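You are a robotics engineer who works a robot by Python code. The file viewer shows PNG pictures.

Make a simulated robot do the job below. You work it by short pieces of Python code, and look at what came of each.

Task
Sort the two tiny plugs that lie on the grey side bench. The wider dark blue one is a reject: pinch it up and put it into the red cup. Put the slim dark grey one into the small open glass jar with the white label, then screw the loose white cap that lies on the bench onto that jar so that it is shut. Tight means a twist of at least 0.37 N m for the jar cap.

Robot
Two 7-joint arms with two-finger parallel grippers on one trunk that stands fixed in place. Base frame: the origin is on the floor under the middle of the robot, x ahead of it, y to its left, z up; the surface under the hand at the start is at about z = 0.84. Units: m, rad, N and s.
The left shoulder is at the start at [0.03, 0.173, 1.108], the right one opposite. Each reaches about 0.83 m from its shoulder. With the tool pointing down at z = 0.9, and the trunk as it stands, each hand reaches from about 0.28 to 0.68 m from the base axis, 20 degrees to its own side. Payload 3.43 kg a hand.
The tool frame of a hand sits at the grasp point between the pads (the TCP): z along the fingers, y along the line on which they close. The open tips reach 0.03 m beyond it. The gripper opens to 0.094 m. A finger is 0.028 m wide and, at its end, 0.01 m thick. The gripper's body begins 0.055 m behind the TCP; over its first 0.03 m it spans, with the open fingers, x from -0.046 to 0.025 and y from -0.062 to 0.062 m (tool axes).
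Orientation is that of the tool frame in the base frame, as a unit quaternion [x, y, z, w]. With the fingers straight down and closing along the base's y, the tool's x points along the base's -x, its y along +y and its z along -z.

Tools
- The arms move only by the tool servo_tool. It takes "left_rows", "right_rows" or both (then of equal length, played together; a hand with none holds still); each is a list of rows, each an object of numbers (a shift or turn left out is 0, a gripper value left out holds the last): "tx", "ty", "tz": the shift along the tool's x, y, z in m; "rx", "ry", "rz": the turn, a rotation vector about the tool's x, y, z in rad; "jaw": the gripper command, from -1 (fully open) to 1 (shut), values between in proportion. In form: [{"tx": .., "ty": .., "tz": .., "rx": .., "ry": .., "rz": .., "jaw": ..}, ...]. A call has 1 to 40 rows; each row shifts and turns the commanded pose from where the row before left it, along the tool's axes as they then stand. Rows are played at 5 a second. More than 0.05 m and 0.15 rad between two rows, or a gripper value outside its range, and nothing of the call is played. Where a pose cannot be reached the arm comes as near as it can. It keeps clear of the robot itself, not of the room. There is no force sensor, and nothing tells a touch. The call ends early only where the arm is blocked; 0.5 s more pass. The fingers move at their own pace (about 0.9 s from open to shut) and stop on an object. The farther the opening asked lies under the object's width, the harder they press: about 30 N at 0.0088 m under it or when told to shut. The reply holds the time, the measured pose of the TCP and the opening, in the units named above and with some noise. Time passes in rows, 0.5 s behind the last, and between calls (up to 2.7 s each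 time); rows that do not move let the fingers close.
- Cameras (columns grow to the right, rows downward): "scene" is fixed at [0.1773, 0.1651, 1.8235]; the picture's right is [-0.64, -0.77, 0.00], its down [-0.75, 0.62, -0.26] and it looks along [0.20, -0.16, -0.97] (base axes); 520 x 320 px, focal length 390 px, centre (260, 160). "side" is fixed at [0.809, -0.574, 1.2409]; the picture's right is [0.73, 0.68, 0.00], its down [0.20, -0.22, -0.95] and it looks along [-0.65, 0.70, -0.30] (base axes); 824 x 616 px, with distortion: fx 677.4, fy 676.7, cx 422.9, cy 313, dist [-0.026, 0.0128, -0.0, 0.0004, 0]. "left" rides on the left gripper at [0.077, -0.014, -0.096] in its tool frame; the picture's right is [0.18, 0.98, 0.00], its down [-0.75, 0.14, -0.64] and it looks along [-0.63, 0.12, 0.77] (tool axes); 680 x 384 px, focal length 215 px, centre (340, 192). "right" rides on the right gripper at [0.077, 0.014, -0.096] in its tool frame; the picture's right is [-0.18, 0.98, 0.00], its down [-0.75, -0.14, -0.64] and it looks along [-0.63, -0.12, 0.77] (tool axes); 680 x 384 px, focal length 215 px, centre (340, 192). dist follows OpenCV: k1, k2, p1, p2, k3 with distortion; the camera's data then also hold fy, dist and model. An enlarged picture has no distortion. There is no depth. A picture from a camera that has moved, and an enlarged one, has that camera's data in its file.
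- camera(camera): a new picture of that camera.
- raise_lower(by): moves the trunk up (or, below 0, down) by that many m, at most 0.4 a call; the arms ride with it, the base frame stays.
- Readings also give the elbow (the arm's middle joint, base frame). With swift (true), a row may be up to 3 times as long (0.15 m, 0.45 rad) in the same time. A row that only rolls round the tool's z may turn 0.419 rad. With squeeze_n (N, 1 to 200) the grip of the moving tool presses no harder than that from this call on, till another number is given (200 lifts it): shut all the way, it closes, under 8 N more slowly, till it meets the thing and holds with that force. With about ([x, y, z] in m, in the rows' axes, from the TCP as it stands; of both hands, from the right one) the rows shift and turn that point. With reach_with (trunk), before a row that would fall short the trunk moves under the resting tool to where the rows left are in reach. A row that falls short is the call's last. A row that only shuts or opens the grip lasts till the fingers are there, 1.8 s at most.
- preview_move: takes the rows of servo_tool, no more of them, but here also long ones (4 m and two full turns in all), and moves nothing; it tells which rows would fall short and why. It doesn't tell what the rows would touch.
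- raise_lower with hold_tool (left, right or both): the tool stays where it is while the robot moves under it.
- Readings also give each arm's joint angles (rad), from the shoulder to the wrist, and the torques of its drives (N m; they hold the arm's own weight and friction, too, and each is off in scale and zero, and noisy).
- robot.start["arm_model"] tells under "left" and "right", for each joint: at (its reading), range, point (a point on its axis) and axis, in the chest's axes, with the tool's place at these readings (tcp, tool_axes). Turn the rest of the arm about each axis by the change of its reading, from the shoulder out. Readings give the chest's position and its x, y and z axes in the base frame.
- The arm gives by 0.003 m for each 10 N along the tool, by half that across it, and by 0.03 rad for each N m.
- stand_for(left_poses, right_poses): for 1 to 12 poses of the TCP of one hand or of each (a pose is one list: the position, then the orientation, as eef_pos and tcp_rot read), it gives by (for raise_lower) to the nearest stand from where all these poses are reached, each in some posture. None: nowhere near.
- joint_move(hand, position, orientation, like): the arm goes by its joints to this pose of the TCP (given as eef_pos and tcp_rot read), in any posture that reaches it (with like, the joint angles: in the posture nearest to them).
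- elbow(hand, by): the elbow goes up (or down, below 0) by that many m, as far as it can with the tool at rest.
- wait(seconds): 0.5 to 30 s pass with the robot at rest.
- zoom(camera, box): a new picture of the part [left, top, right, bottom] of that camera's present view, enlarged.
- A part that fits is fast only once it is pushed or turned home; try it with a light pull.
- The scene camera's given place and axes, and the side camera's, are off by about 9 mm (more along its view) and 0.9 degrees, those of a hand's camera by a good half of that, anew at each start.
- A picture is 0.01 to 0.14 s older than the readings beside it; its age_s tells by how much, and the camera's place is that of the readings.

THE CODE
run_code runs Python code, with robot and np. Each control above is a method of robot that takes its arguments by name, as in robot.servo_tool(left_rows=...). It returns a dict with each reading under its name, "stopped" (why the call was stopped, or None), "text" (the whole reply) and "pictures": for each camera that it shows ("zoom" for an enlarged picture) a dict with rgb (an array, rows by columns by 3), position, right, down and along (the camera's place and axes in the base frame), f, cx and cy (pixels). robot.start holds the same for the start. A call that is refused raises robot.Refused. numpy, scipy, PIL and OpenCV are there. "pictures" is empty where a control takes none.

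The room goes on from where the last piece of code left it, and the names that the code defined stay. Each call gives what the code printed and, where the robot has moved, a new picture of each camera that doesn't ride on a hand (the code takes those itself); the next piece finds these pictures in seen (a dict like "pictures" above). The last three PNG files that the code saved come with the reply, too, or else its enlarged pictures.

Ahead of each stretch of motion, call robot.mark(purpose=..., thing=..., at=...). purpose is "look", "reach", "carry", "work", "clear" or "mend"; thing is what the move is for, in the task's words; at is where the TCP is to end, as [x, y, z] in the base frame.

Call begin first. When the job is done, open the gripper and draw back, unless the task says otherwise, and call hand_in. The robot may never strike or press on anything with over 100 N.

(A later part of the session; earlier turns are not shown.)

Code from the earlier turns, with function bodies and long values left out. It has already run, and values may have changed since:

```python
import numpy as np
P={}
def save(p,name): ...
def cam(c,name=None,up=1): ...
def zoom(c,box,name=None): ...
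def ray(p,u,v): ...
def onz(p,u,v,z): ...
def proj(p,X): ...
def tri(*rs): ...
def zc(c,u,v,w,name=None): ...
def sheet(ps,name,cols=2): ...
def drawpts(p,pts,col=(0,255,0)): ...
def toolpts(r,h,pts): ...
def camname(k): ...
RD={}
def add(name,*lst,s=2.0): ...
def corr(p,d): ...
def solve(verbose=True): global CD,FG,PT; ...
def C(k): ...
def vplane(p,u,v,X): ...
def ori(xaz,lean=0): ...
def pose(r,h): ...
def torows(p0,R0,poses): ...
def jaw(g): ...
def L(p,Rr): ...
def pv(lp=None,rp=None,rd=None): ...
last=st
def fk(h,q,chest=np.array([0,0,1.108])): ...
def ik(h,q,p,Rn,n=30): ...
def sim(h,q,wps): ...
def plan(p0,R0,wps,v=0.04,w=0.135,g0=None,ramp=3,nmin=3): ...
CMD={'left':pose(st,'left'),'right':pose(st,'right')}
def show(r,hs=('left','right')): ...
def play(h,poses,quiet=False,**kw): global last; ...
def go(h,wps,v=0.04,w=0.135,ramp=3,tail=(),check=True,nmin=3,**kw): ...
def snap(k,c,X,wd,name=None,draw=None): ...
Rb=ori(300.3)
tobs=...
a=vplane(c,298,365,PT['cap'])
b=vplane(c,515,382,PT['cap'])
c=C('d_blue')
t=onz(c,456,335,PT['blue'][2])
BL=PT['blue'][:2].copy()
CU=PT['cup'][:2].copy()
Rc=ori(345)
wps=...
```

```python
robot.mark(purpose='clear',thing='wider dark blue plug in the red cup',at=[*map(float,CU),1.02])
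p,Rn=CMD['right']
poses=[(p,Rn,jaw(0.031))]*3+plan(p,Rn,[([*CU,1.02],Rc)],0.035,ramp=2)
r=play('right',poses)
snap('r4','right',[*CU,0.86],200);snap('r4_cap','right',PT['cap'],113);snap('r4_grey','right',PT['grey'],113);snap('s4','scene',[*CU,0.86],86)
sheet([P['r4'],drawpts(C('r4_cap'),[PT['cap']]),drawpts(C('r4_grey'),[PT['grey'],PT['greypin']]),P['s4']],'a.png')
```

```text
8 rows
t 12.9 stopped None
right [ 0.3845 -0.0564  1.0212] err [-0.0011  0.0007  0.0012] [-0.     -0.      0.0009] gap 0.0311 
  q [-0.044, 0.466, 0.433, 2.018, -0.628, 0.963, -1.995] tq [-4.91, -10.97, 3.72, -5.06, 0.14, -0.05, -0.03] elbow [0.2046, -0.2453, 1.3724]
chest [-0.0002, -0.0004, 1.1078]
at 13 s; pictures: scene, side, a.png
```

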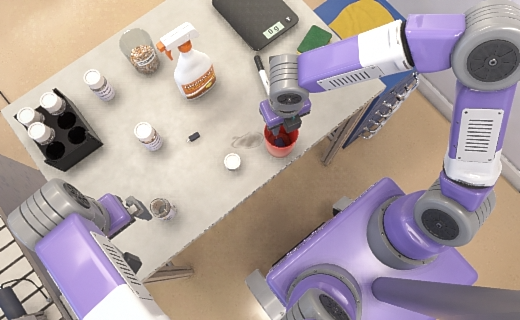

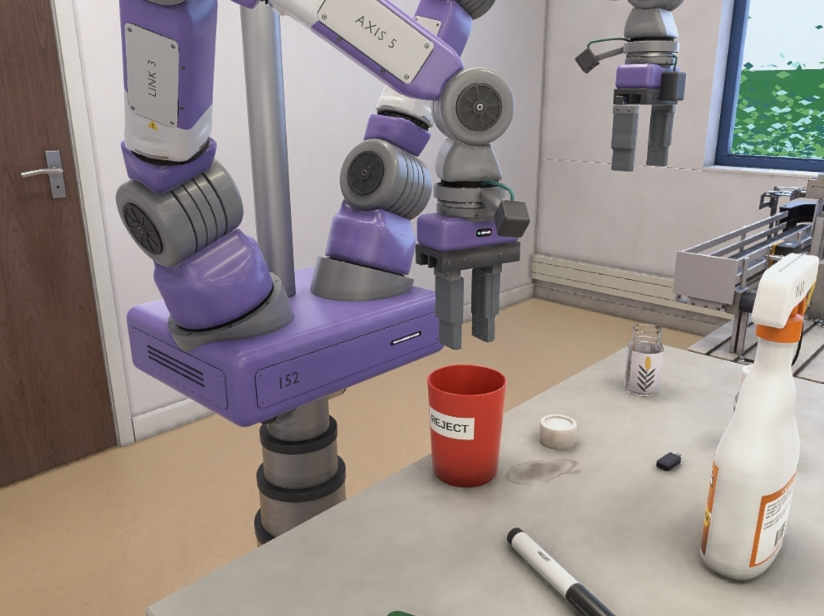

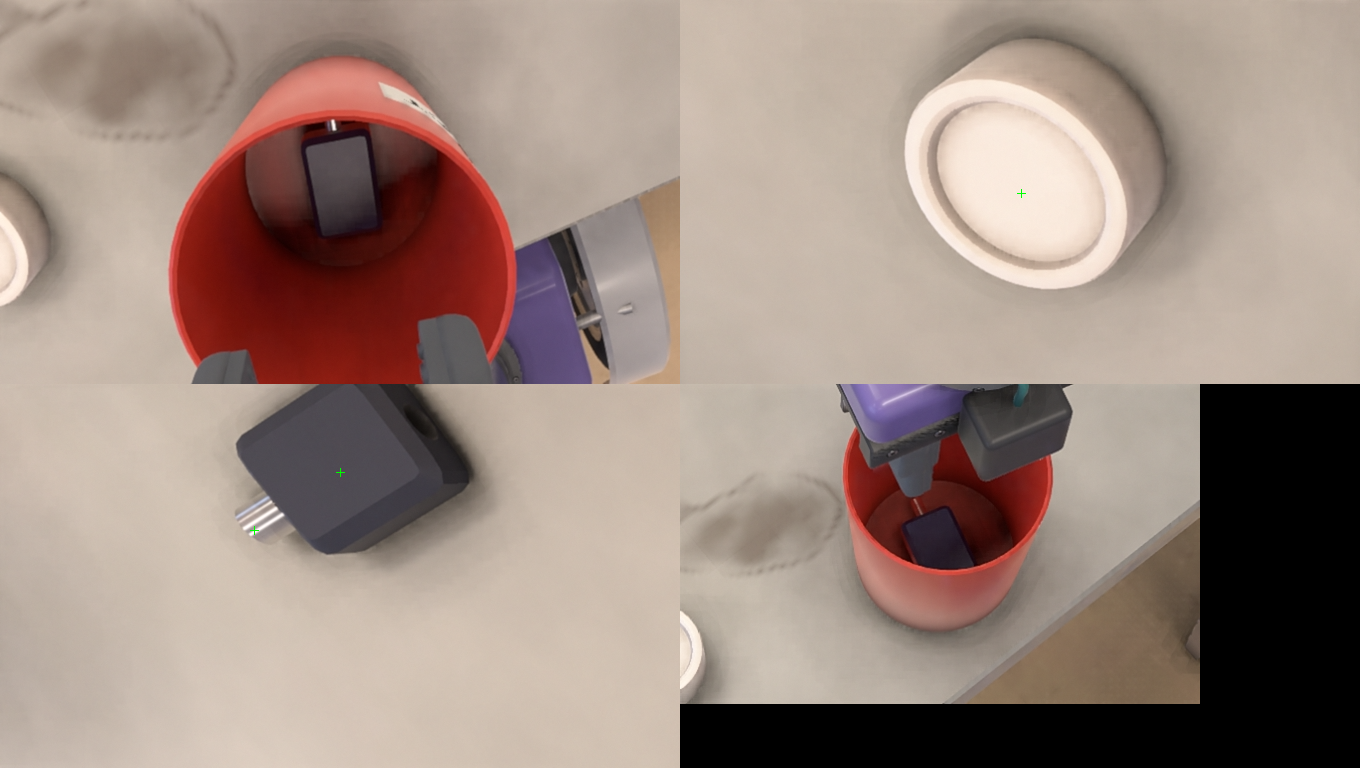

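```python
add('cap',('r4_cap',338,187),s=4)
solve(False)
gd=np.array([np.cos(np.radians(83.3)),np.sin(np.radians(83.3))])
GR=PT['grey'][:2]-0.011*gd;Rg=ori(263.3);print(GR)
robot.mark(purpose='reach',thing='slim dark grey plug',at=[*map(float,GR),0.870])
r=go('left',[([0.51,0.135,1.03],ori(248),0.05),([*GR,0.915],Rg,0.04)])
P['L1']=cam('left','a.png',1.5);RD['L1']=last
snap('l1_grey','left',PT['grey'],170);snap('d5','side',[*GR,0.87],160)
sheet([drawpts(C('l1_grey'),[PT['grey'],PT['greypin']]),drawpts(C('d5'),toolpts(last,'left',[[sx*0.014,sy*(last['left_finger_gap']/2+FG[1]),0.03] for sx in(1,-1) for sy in (1,-1)]))],'b.png')
```

```text
[0.5454 0.0943]
15 rows
t 16.7 stopped None
left [0.5449 0.0929 0.9158] err [-0.0005 -0.0014  0.0008] [-0.007   0.0018 -0.0075] gap 0.0438 
  q [-0.232, 0.937, -0.129, 1.396, -0.305, 0.894, 1.803] tq [-6.26, -15.69, 0.95, -4.3, 0.0, 0.04, 0.04] elbow [0.3053, 0.1707, 1.2844]
chest [-0.0003, -0.0004, 1.1078]
at 17 s; pictures: scene, side, a.png, b.png
```

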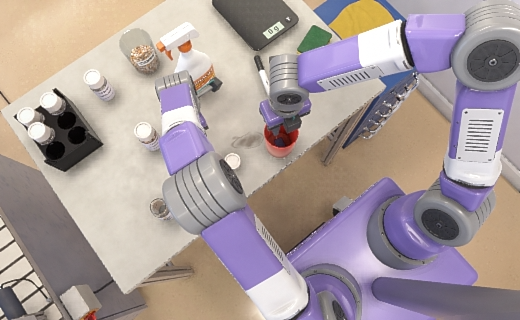

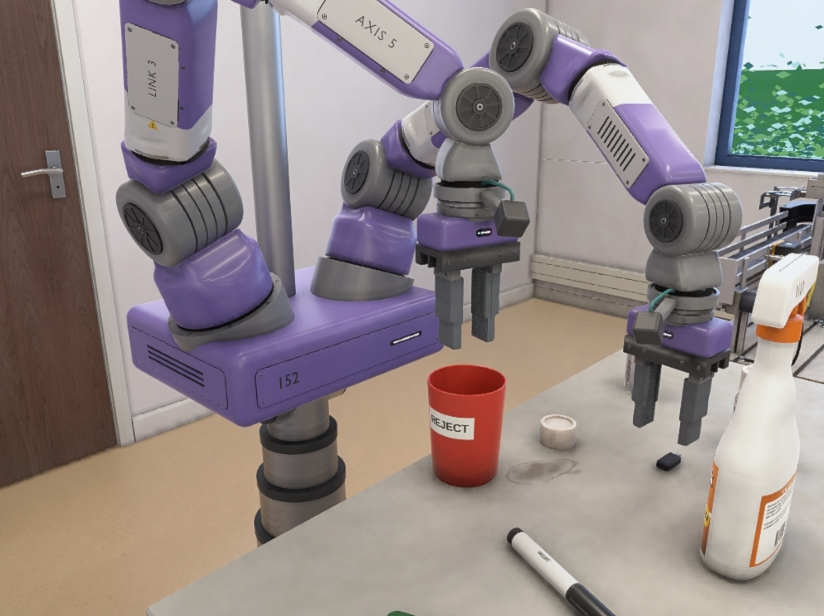

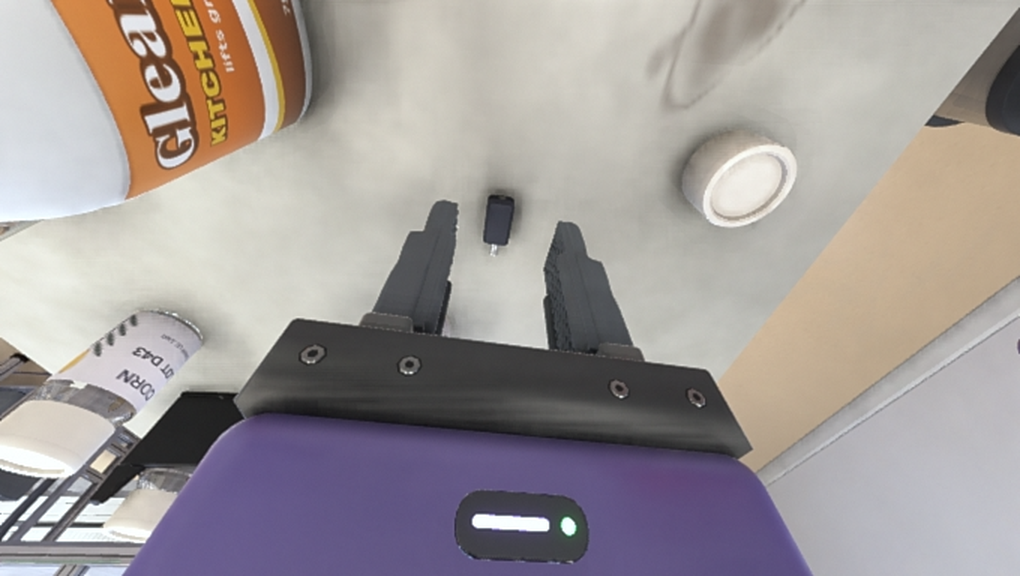

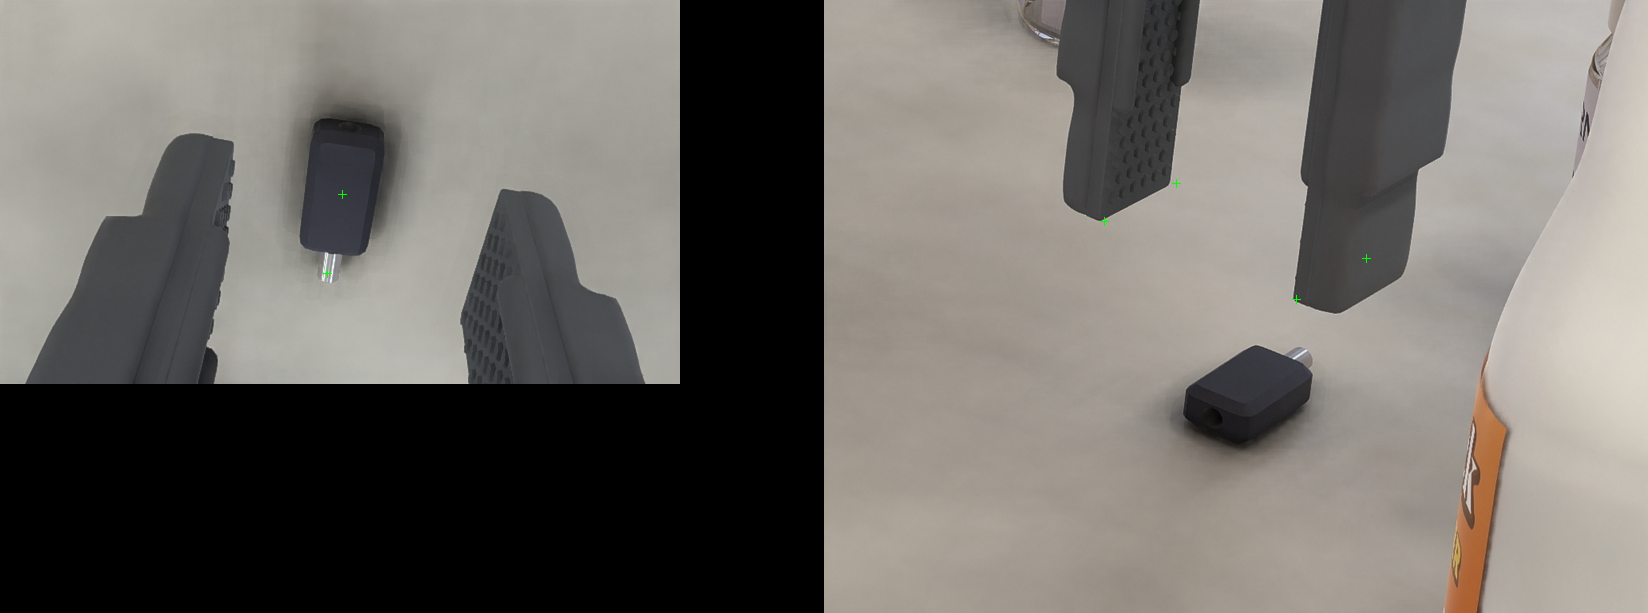

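```python
add('grey',('l1_grey',342,201),s=2.5);add('greypin',('l1_grey',328,279),s=3)
tobs+=[('l1_grey','left',1,-1,234,143),('l1_grey','left',1,1,502,190),('l1_grey','left',-1,1,461,319),('d5','left',1,1,280,219),('d5','left',-1,1,347,184),('d5','left',1,-1,470,298)]
solve()
GR=PT['grey'][:2]-0.011*gd+[0.0003,0.0005]
robot.mark(purpose='reach',thing='slim dark grey plug',at=[*map(float,GR),0.8695])
r=go('left',[([*GR,0.8695],Rg,0.032)],v=0.02,ramp=2,tail=(1.0,),squeeze_n=15)
snap('l2','left',PT['grey'],230);snap('d6','side',[*GR,0.86],137)
sheet([P['l2'],P['d6']],'a.png')
```

```text
cost 20.15432580145674 FG [-0.0001  0.0009  0.0002]
scene [-0.0031  0.0018 -0.0178  0.0013 -0.0093 -0.0107]
side [-0.0045  0.0059  0.0057 -0.0029  0.0003  0.0004]
left [ 0.0023  0.0025 -0.0054  0.0005  0.0024  0.0004]
right [-0.0007 -0.0008 -0.0003 -0.0002  0.0008 -0.0058]
blue [ 0.4027 -0.2013  0.8506] [0.0005 0.0005 0.0012]
bluepin [ 0.4161 -0.2234  0.8447] [0.0005 0.0005 0.0012]
c1 [ 0.3325 -0.3983  0.8379] [0.001  0.0006 0.0015]
cap [0.424  0.07   0.8637] [0.0004 0.0006 0.0012]
corn [0.6037 0.2002 0.9393] [0.0015 0.0014 0.0027]
cup [ 0.3858 -0.0569  0.9485] [0.0008 0.0009 0.0012]
grey [0.5466 0.1062 0.8483] [0.0004 0.0007 0.0012]
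greypin [0.5494 0.1297 0.8444] [0.0005 0.0008 0.0012]
jar [0.4299 0.28   0.931 ] [0.0005 0.0007 0.0012]
mark [ 0.5018 -0.1268  0.8451] [0.0011 0.0015 0.0027]
[('r4_cap', 'cap', array([0.9, 3.5])), ('r_f1', 'tip', array([-0.3,  3.1])), ('r_f2', 'tip', array([-2. , -3.8])), ('l_f1', 'tip', array([1.1, 5.4])), ('l_f2', 'tip', array([5.1, 0.9])), ('l_f2', 'tip', array([2. , 5.8])), ('r1_blue', 'tip', array([ 3.5, -2. ])), ('r1_blue', 'tip', array([ 4.1, -1. ])), ('l1_grey', 'tip', array([-3.8, -3.4])), ('l1_grey', 'tip', array([-5.7, -4.4])), ('l1_grey', 'tip', array([-4.9, -5.2]))]
5 rows
t 18.9 stopped None
left [0.5423 0.0937 0.87  ] err [-0.0034 -0.0021  0.0005] [-0.0015 -0.0013 -0.0047] gap 0.0151 
  q [-0.213, 1.021, -0.147, 1.396, -0.311, 0.801, 1.806] tq [-6.31, -15.27, 1.09, -3.69, 0.05, -0.3, -0.02] elbow [0.3168, 0.1664, 1.2568]
chest [-0.0007, -0.0003, 1.1078]
at 19 s; pictures: scene, side, a.png
```

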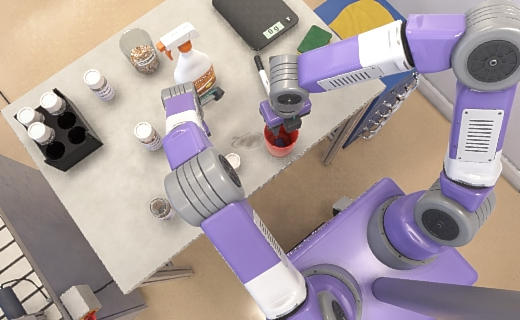

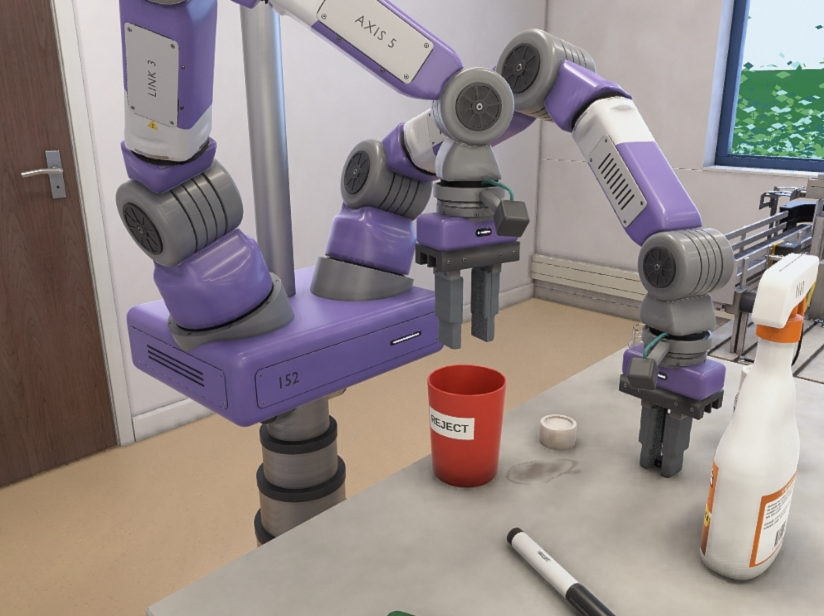

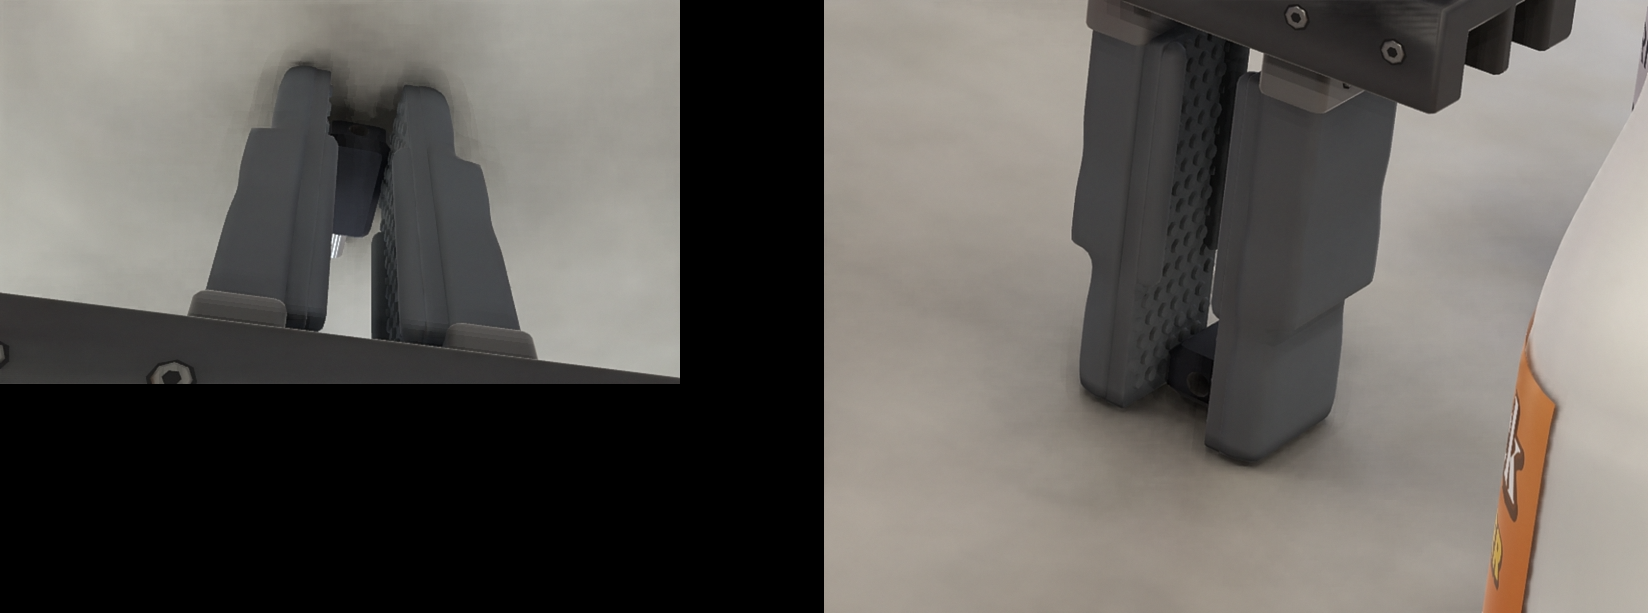

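```python
def box(x,y,z,n=5): return np.array([[a,b,c] for a in np.linspace(*x,n) for b in np.linspace(*y,n+2) for c in np.linspace(*z,n)])
def hull(h,g):
    cy=-0.014 if h=='left' else 0.014
    return np.vstack([box((-.014,.014),(g/2,g/2+.01),(0.005,.03),3),box((-.014,.014),(-g/2-.01,-g/2),(0.005,.03),3),
      box((-.015,.015),(g/2,g/2+.016),(-.055,.005),3),box((-.015,.015),(-g/2-.016,-g/2),(-.055,.005),3),
      box((-.025,.025),(-.062,.062),(-.10,-.055)),box((-.046,-.025),(-.03,.03),(-.11,-.055)),box((-.042,.042),(-.042,.042),(-.16,-.10)),box((-.055,.055),(-.055,.055),(-.255,-.16)),
      box((.062,.10),(cy-.018,cy+.018),(-.125,-.082),3)])
OB={'jar':([0.4299,0.28],0.024,0.931),'corn':([0.6037,0.2],0.024,0.94),'cup':([0.3858,-0.057],0.042,0.949),'spray':([0.665,0.005],0.05,1.12),'cap':([0.424,0.07],0.0215,0.864)}
def clear(h,poses,g):
    H=hull(h,g);out={}
    for q in poses:
        W=q[0]+q[1].apply(H)
        for k,(c,rad,top) in OB.items():
            dr=np.linalg.norm(W[:,:2]-c,axis=1)-rad;dz=W[:,2]-top
            d=np.where((dr>0)&(dz>0),np.hypot(dr,dz),np.maximum(dr,dz)).min()
            out.setdefault(k,[]).append(d)
        out.setdefault('table',[]).append(W[W[:,0]>0.325,2].min()-0.8385 if (W[:,0]>0.325).any() else 1)
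    return {k:(round(float(min(v)),4),int(np.argmin(v))) for k,v in out.items()}
JA=PT['jar'].copy();Rj=ori(315,80)
off=Rj.apply([-0.024,0,0.0265]);pj=np.array([JA[0]-off[0],JA[1]-off[1],0.954]);print(pj)
wps=[([0.542,0.10,0.915],ori(264,1)),([0.50,0.17,1.005],ori(280,26)),([0.435,0.272,1.012],ori(307,68)),(pj+[0,0,0.027],Rj)]
ps=plan(*CMD['left'],wps,0.03,0.125);print(len(ps),clear('left',ps,0.015))
print(robot.preview_move(left_rows=torows(*CMD['left'],ps))['text'])
```

```text
[0.4144 0.2955 0.954 ]
18 {'jar': (0.031, 17), 'corn': (0.042, 0), 'cup': (0.1125, 0), 'spray': (0.0274, 0), 'cap': (0.0764, 0), 'table': (0.0101, 0)}
every row is in reach
at 19 s; pictures: scene, side
```

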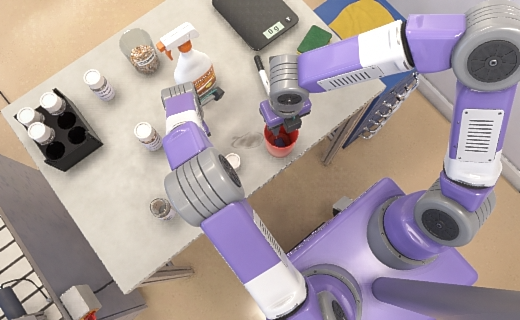

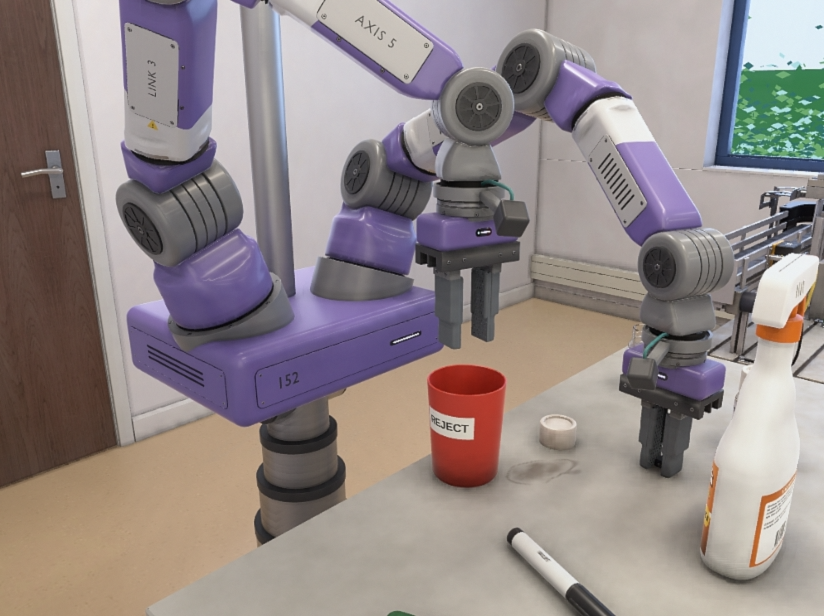

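```python
robot.mark(purpose='carry',thing='slim dark grey plug into the open glass jar',at=[float(v) for v in pj])
r=go('left',wps,v=0.03,w=0.125)
snap('l3','left',JA+[0,0,0.01],230);snap('d7','side',JA+[0,0,0.01],137);snap('r7','right',JA+[0,0,0.01],113);snap('s7','scene',JA,86)
pp=toolpts(last,'left',[[-0.0363,0,0.0265]])
print(pp)
sheet([drawpts(C(k),[JA]+pp) for k in ['l3','d7','r7','s7']],'a.png')
```

```text
18 rows
t 23.0 stopped None
left [0.4125 0.2959 0.9819] err [-0.0019  0.0004  0.0009] [-0.0031  0.0017 -0.0056] gap 0.0152 
  q [1.225, 0.607, 0.44, 2.101, 1.23, 0.995, 0.318] tq [-3.05, -13.48, 2.96, -0.71, 0.17, 1.03, 0.04] elbow [0.1149, 0.4419, 1.2738]
chest [-0.0003, -0.0004, 1.1075]
[array([0.4263, 0.2817, 0.9416])]
at 23 s; pictures: scene, side, a.png
```

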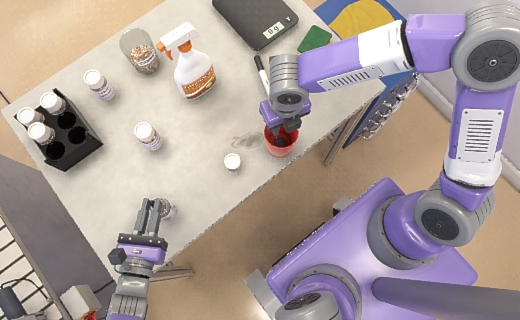

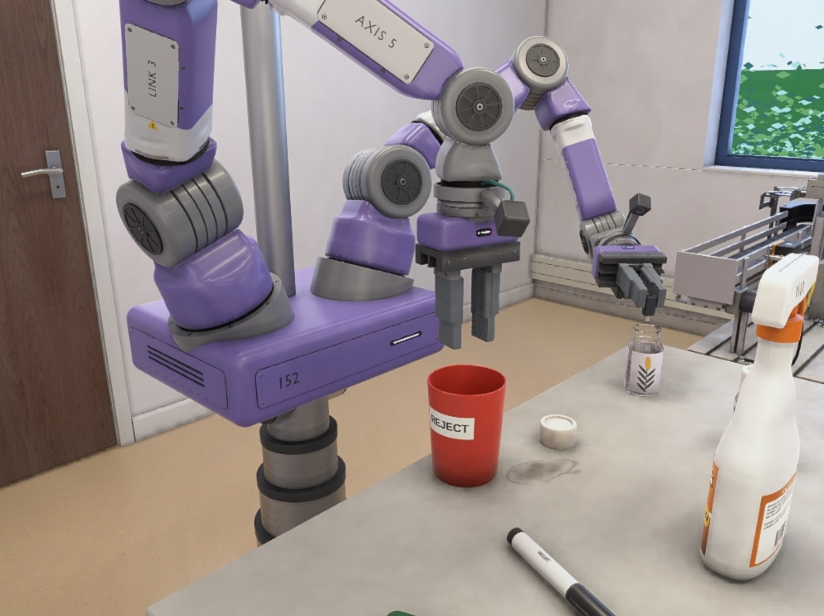

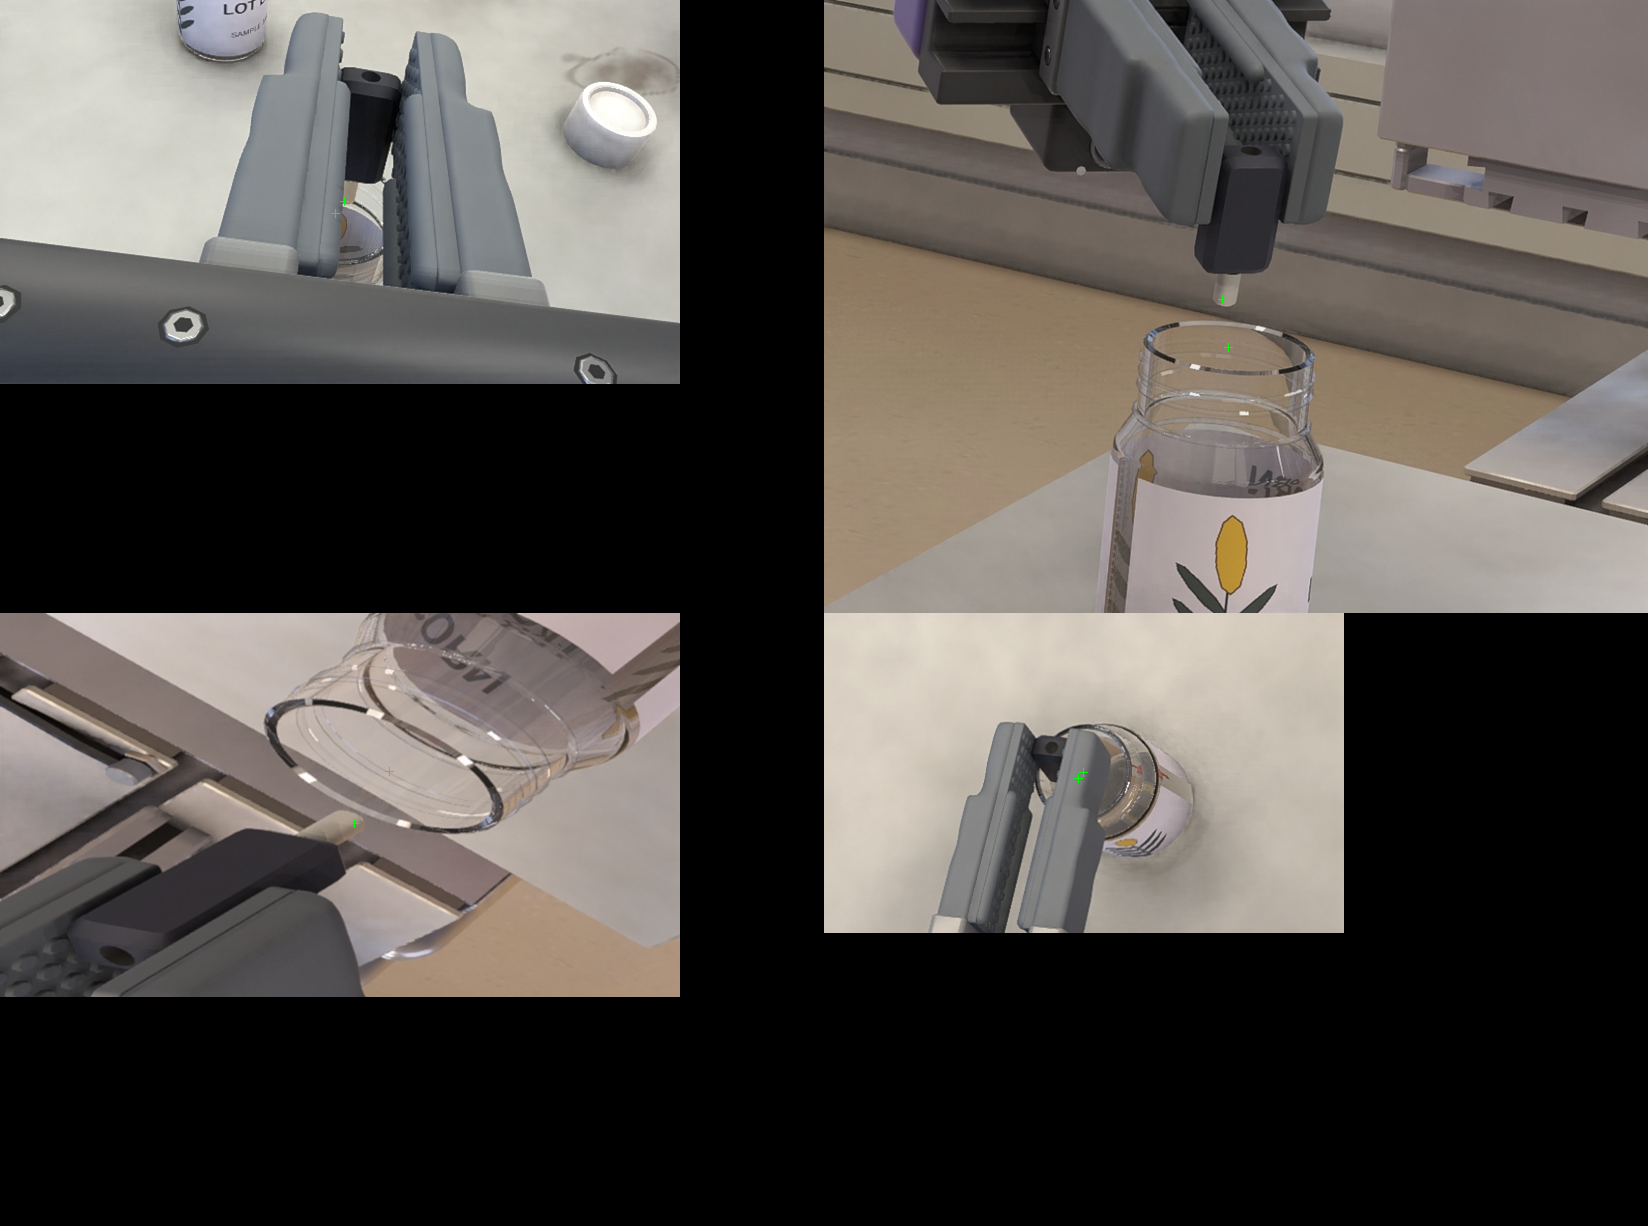

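```python
add('jar',('r7',384,153),s=4)
r=go('left',[(pj+[0.001,0,-0.0005],Rj)],v=0.012,ramp=2)
snap('d8','side',JA+[0,0,-0.01],137)
p,Rn=CMD['left']
if np.linalg.norm(np.array(last['left_eef_pos'])-p)<0.004:
    robot.mark(purpose='clear',thing='slim dark grey plug in the jar',at=[float(v) for v in p])
    r=play('left',[(p,Rn,jaw(0.03))])
snap('d9','side',JA+[0,0,-0.035],160);snap('l9','left',JA+[0,0,-0.01],230);snap('s9','scene',JA,86)
sheet([P[k] for k in ['d8','d9','l9','s9']],'a.png')
```

```text
4 rows
t 24.1 stopped None
left [0.4144 0.2948 0.9538] err [-0.001  -0.0007  0.0003] [-0.002   0.0043 -0.0055] gap 0.0152 
  q [1.218, 0.693, 0.417, 2.066, 1.22, 0.979, 0.269] tq [-2.55, -13.72, 3.35, -0.29, 0.15, 1.17, 0.01] elbow [0.1227, 0.4533, 1.2532]
chest [-0.0003, -0.0003, 1.1075]
1 rows
t 24.9 stopped None
left [0.4143 0.2949 0.9539] err [-0.0011 -0.0006  0.0004] [-0.002   0.0043 -0.0055] gap 0.0303 
  q [1.218, 0.693, 0.417, 2.066, 1.22, 0.979, 0.271] tq [-2.78, -13.33, 3.33, -0.15, 0.2, 1.1, -0.01] elbow [0.1227, 0.4533, 1.2532]
chest [-0.0003, -0.0004, 1.1075]
at 25 s; pictures: scene, side, a.png
```

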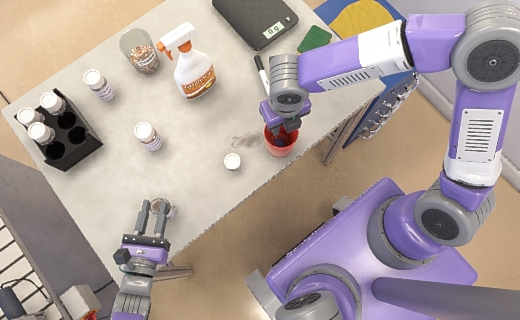

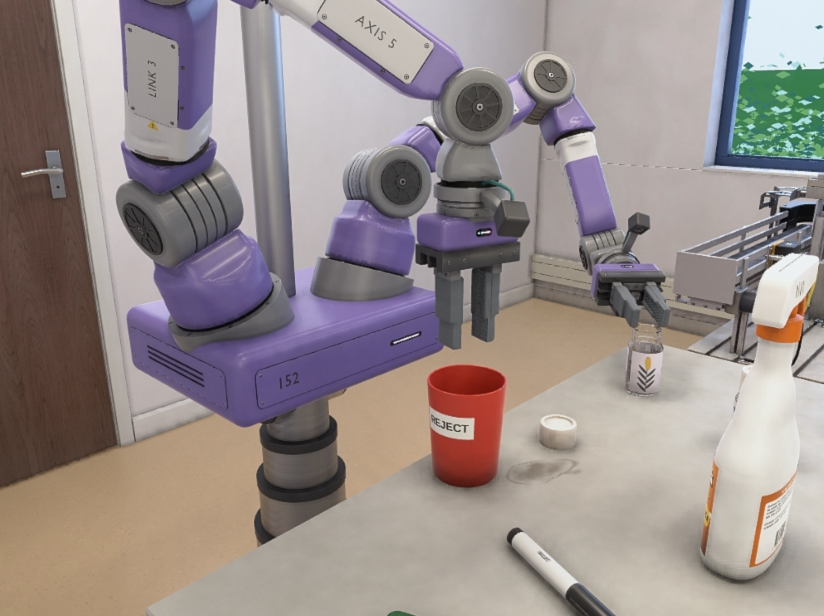

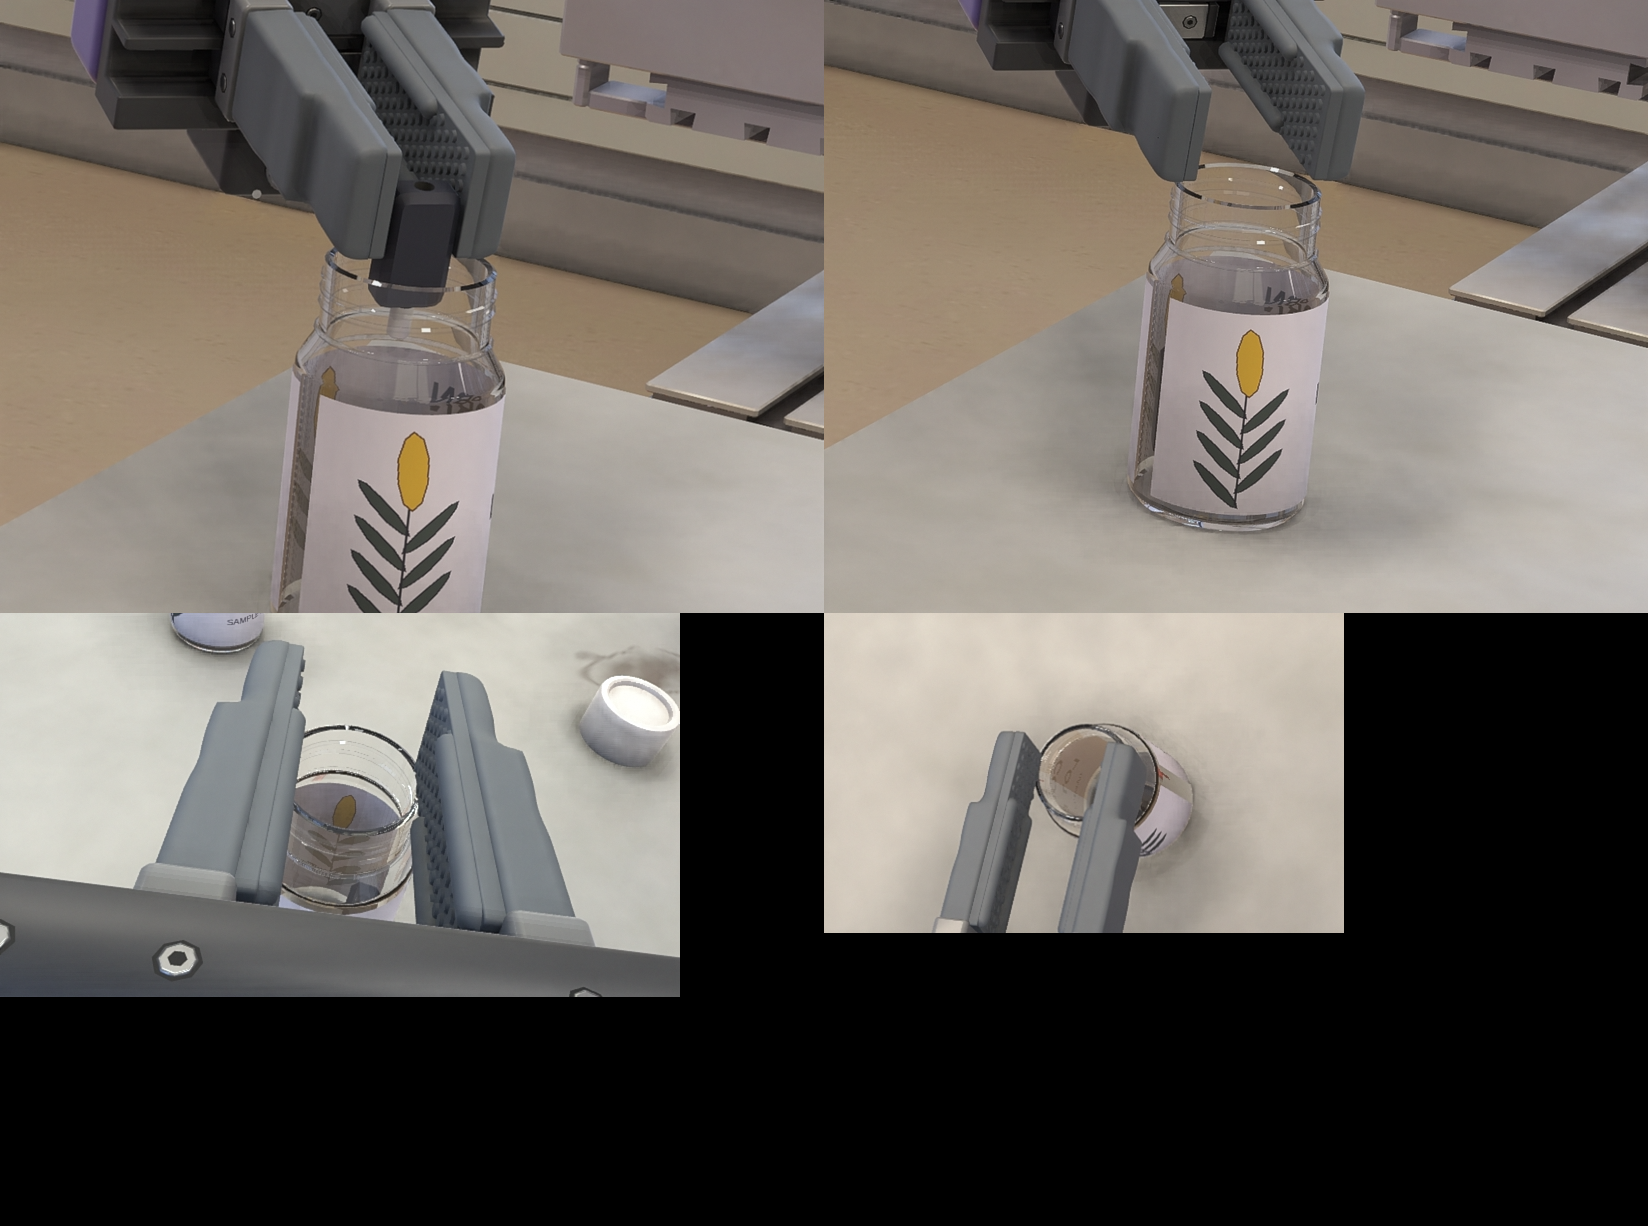

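```python
solve(False);JA=PT['jar'].copy();print(JA)
Rh=Rj;ph=np.array([JA[0],JA[1],0.880])-Rh.apply([0,0,0.016])+[0.0008,0.0004,0]
p,Rn=CMD['left']
mid=np.array([ph[0],ph[1],p[2]+0.002])
poses=[((p+mid)/2,Rn,jaw(0.076)),(mid,Rn,jaw(0.076)),(mid,Rn,jaw(0.076))]+plan(mid,Rn,[(ph,Rh)],0.022,ramp=2)
print(ph,clear('left',poses,0.076),robot.preview_move(left_rows=torows(*CMD['left'],poses))['text'])
robot.mark(purpose='reach',thing='glass jar, to hold it',at=[float(v) for v in ph])
r=play('left',poses)
snap('d10','side',JA+[0,0,-0.01],230);snap('l10','left',JA+[0,0,-0.03],400);snap('s10','scene',JA,100)
sheet([drawpts(C(k),[JA]+toolpts(last,'left',[[0,0,0.016]])) for k in ['d10','l10','s10']],'a.png')
print(toolpts(last,'left',[[0,0,0.016]]))
```

```text
[0.4301 0.28   0.9309]
[0.4197 0.2915 0.8828] {'jar': (0.013, 3), 'corn': (0.1397, 4), 'cup': (0.2508, 4), 'spray': (0.2942, 1), 'cap': (0.1467, 7), 'table': (0.0085, 7)} every row is in reach
8 rows
t 27.2 stopped None
left [0.4201 0.2898 0.8835] err [ 0.0004 -0.0017  0.0007] [-0.0013  0.0026 -0.0075] gap 0.0762 
  q [1.197, 0.904, 0.37, 1.955, 1.204, 0.948, 0.166] tq [-2.46, -13.74, 3.48, 0.84, 0.21, 1.03, -0.06] elbow [0.1412, 0.4671, 1.1877]
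chest [-0.0003, -0.0005, 1.1075]
[array([0.4312, 0.2786, 0.8807])]
at 27 s; pictures: scene, side, a.png
```

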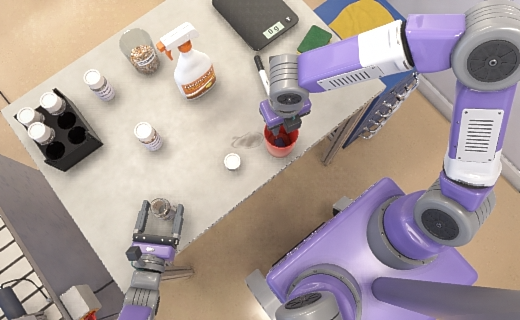

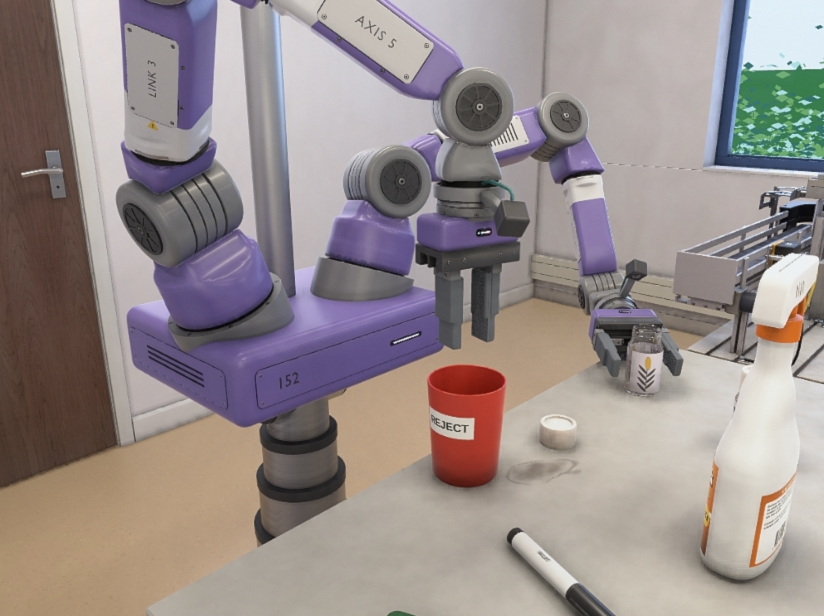

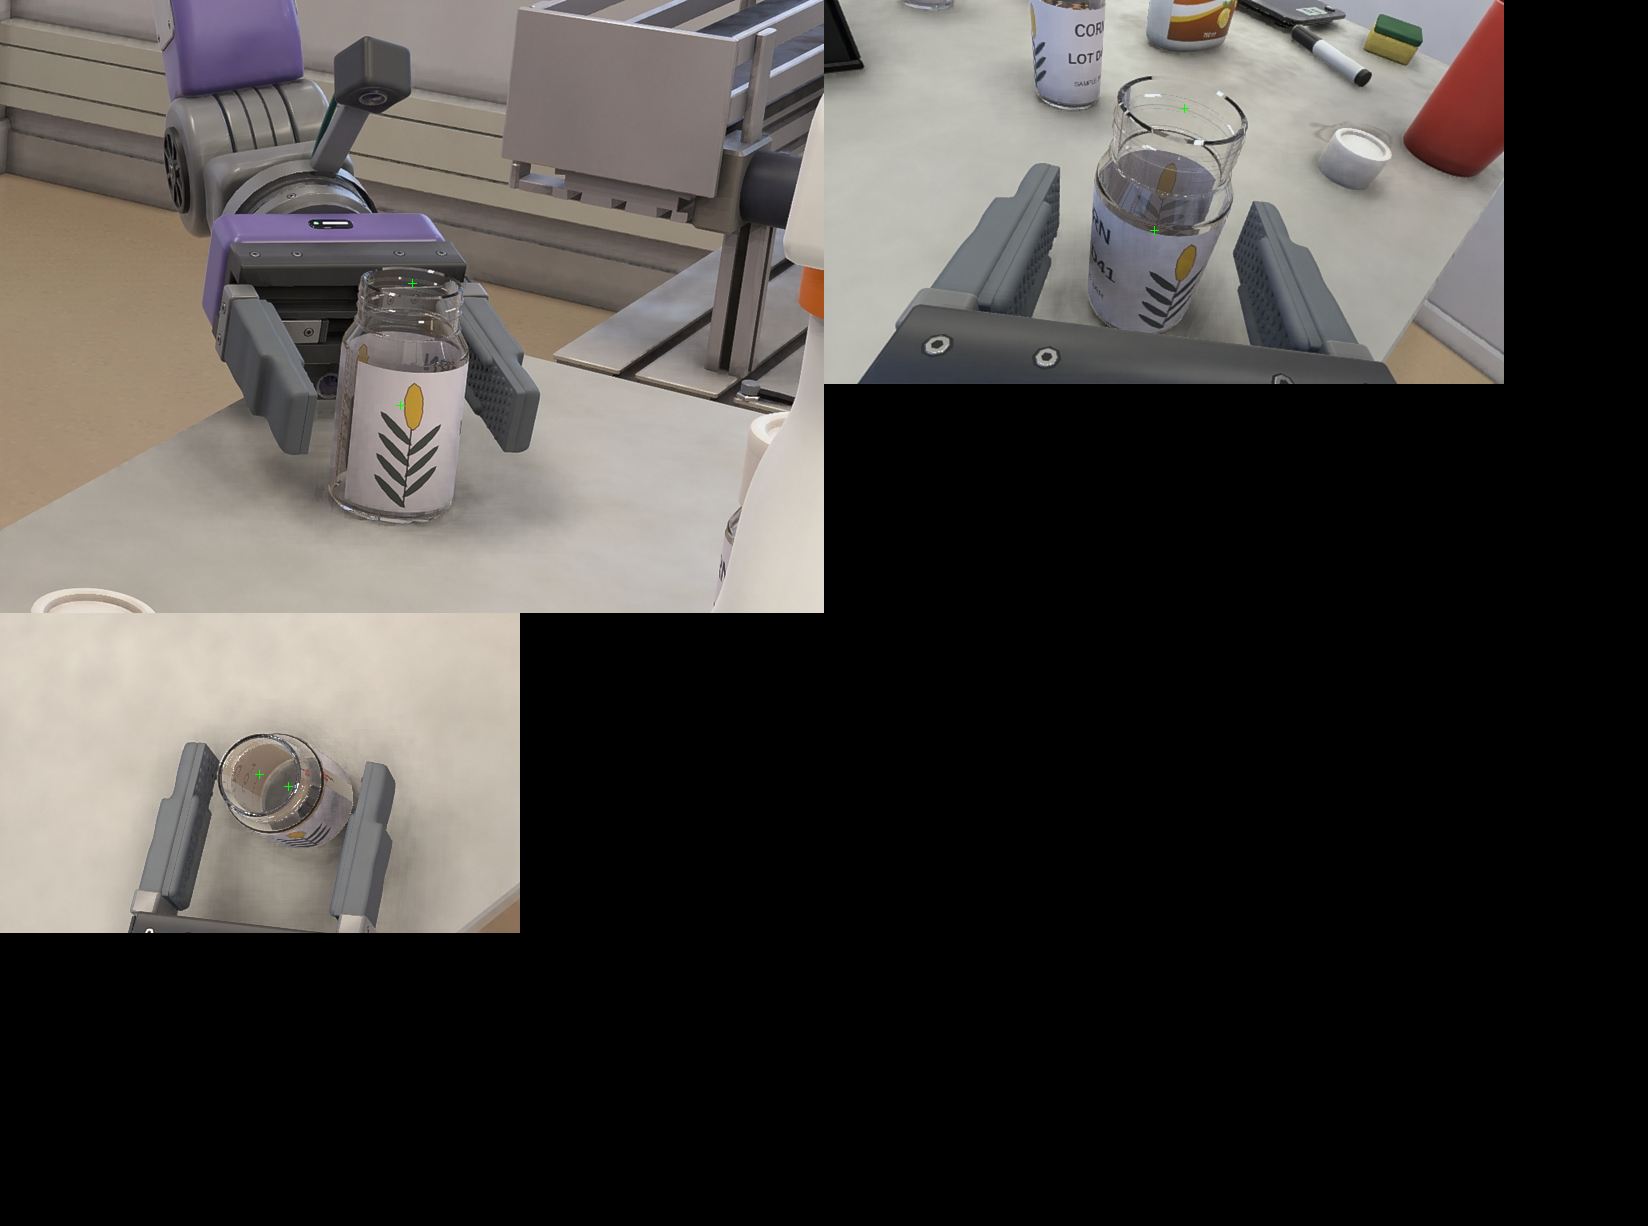

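```python
robot.mark(purpose='reach',thing='glass jar, to hold it',at=[float(v) for v in ph])
r=play('left',[(*CMD['left'],1.0)],squeeze_n=30)
CP=PT['cap'].copy();print(CP);Rk=ori(35)
wps=[([0.415,0.045,0.995],ori(20),0.066),([CP[0],CP[1],0.925],Rk,0.066)]
ps=plan(*CMD['right'],wps,0.035,0.135,0.031);print(len(ps),clear('right',ps,0.066),clear('right',[([CP[0],CP[1],0.874],Rk)],0.066))
robot.mark(purpose='reach',thing='loose white cap',at=[float(CP[0]),float(CP[1]),0.874])
r=go('right',wps,v=0.035)
snap('r11','right',CP,170);snap('d11','side',CP+[0,0,0.01],137);snap('l11','left',CP+[0,0,0.01],113);snap('d11j','side',JA+[0,0,-0.035],160)
ft=toolpts(last,'right',[[sx*0.014,sy*(last['right_finger_gap']/2+FG[1]),0.03] for sx in(1,-1) for sy in (1,-1)])
sheet([drawpts(C(k),[CP,JA]+ft) for k in ['r11','d11','l11','d11j']],'a.png')
```

```text
1 rows
t 28.5 stopped None
left [0.42   0.2899 0.8833] err [ 0.0003 -0.0016  0.0005] [-0.002   0.0043 -0.0055] gap 0.0451 
  q [1.197, 0.904, 0.37, 1.955, 1.204, 0.946, 0.166] tq [-2.98, -14.02, 3.52, 0.71, 0.1, 1.12, -0.01] elbow [0.1412, 0.4671, 1.1877]
chest [-0.0003, -0.0004, 1.1075]
[0.424  0.07   0.8637]
9 {'jar': (0.1318, 8), 'corn': (0.1185, 8), 'cup': (0.0245, 4), 'spray': (0.1006, 4), 'cap': (0.0331, 8), 'table': (0.0565, 8)} {'jar': (0.1224, 0), 'corn': (0.099, 0), 'cup': (0.0361, 0), 'spray': (0.1204, 0), 'cap': (0.0115, 0), 'table': (0.0055, 0)}
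9 rows
t 30.7 stopped None
right [0.4242 0.0709 0.9262] err [0.0002 0.0009 0.0012] [0.0038 0.0012 0.0048] gap 0.0663 
  q [-0.182, 0.969, 0.501, 1.7, -0.901, 0.976, -2.546] tq [-5.99, -14.76, 5.26, -3.41, -0.05, -0.21, -0.01] elbow [0.3041, -0.1617, 1.2795]
chest [-0.0003, -0.0005, 1.1075]
at 31 s; pictures: scene, side, a.png
```

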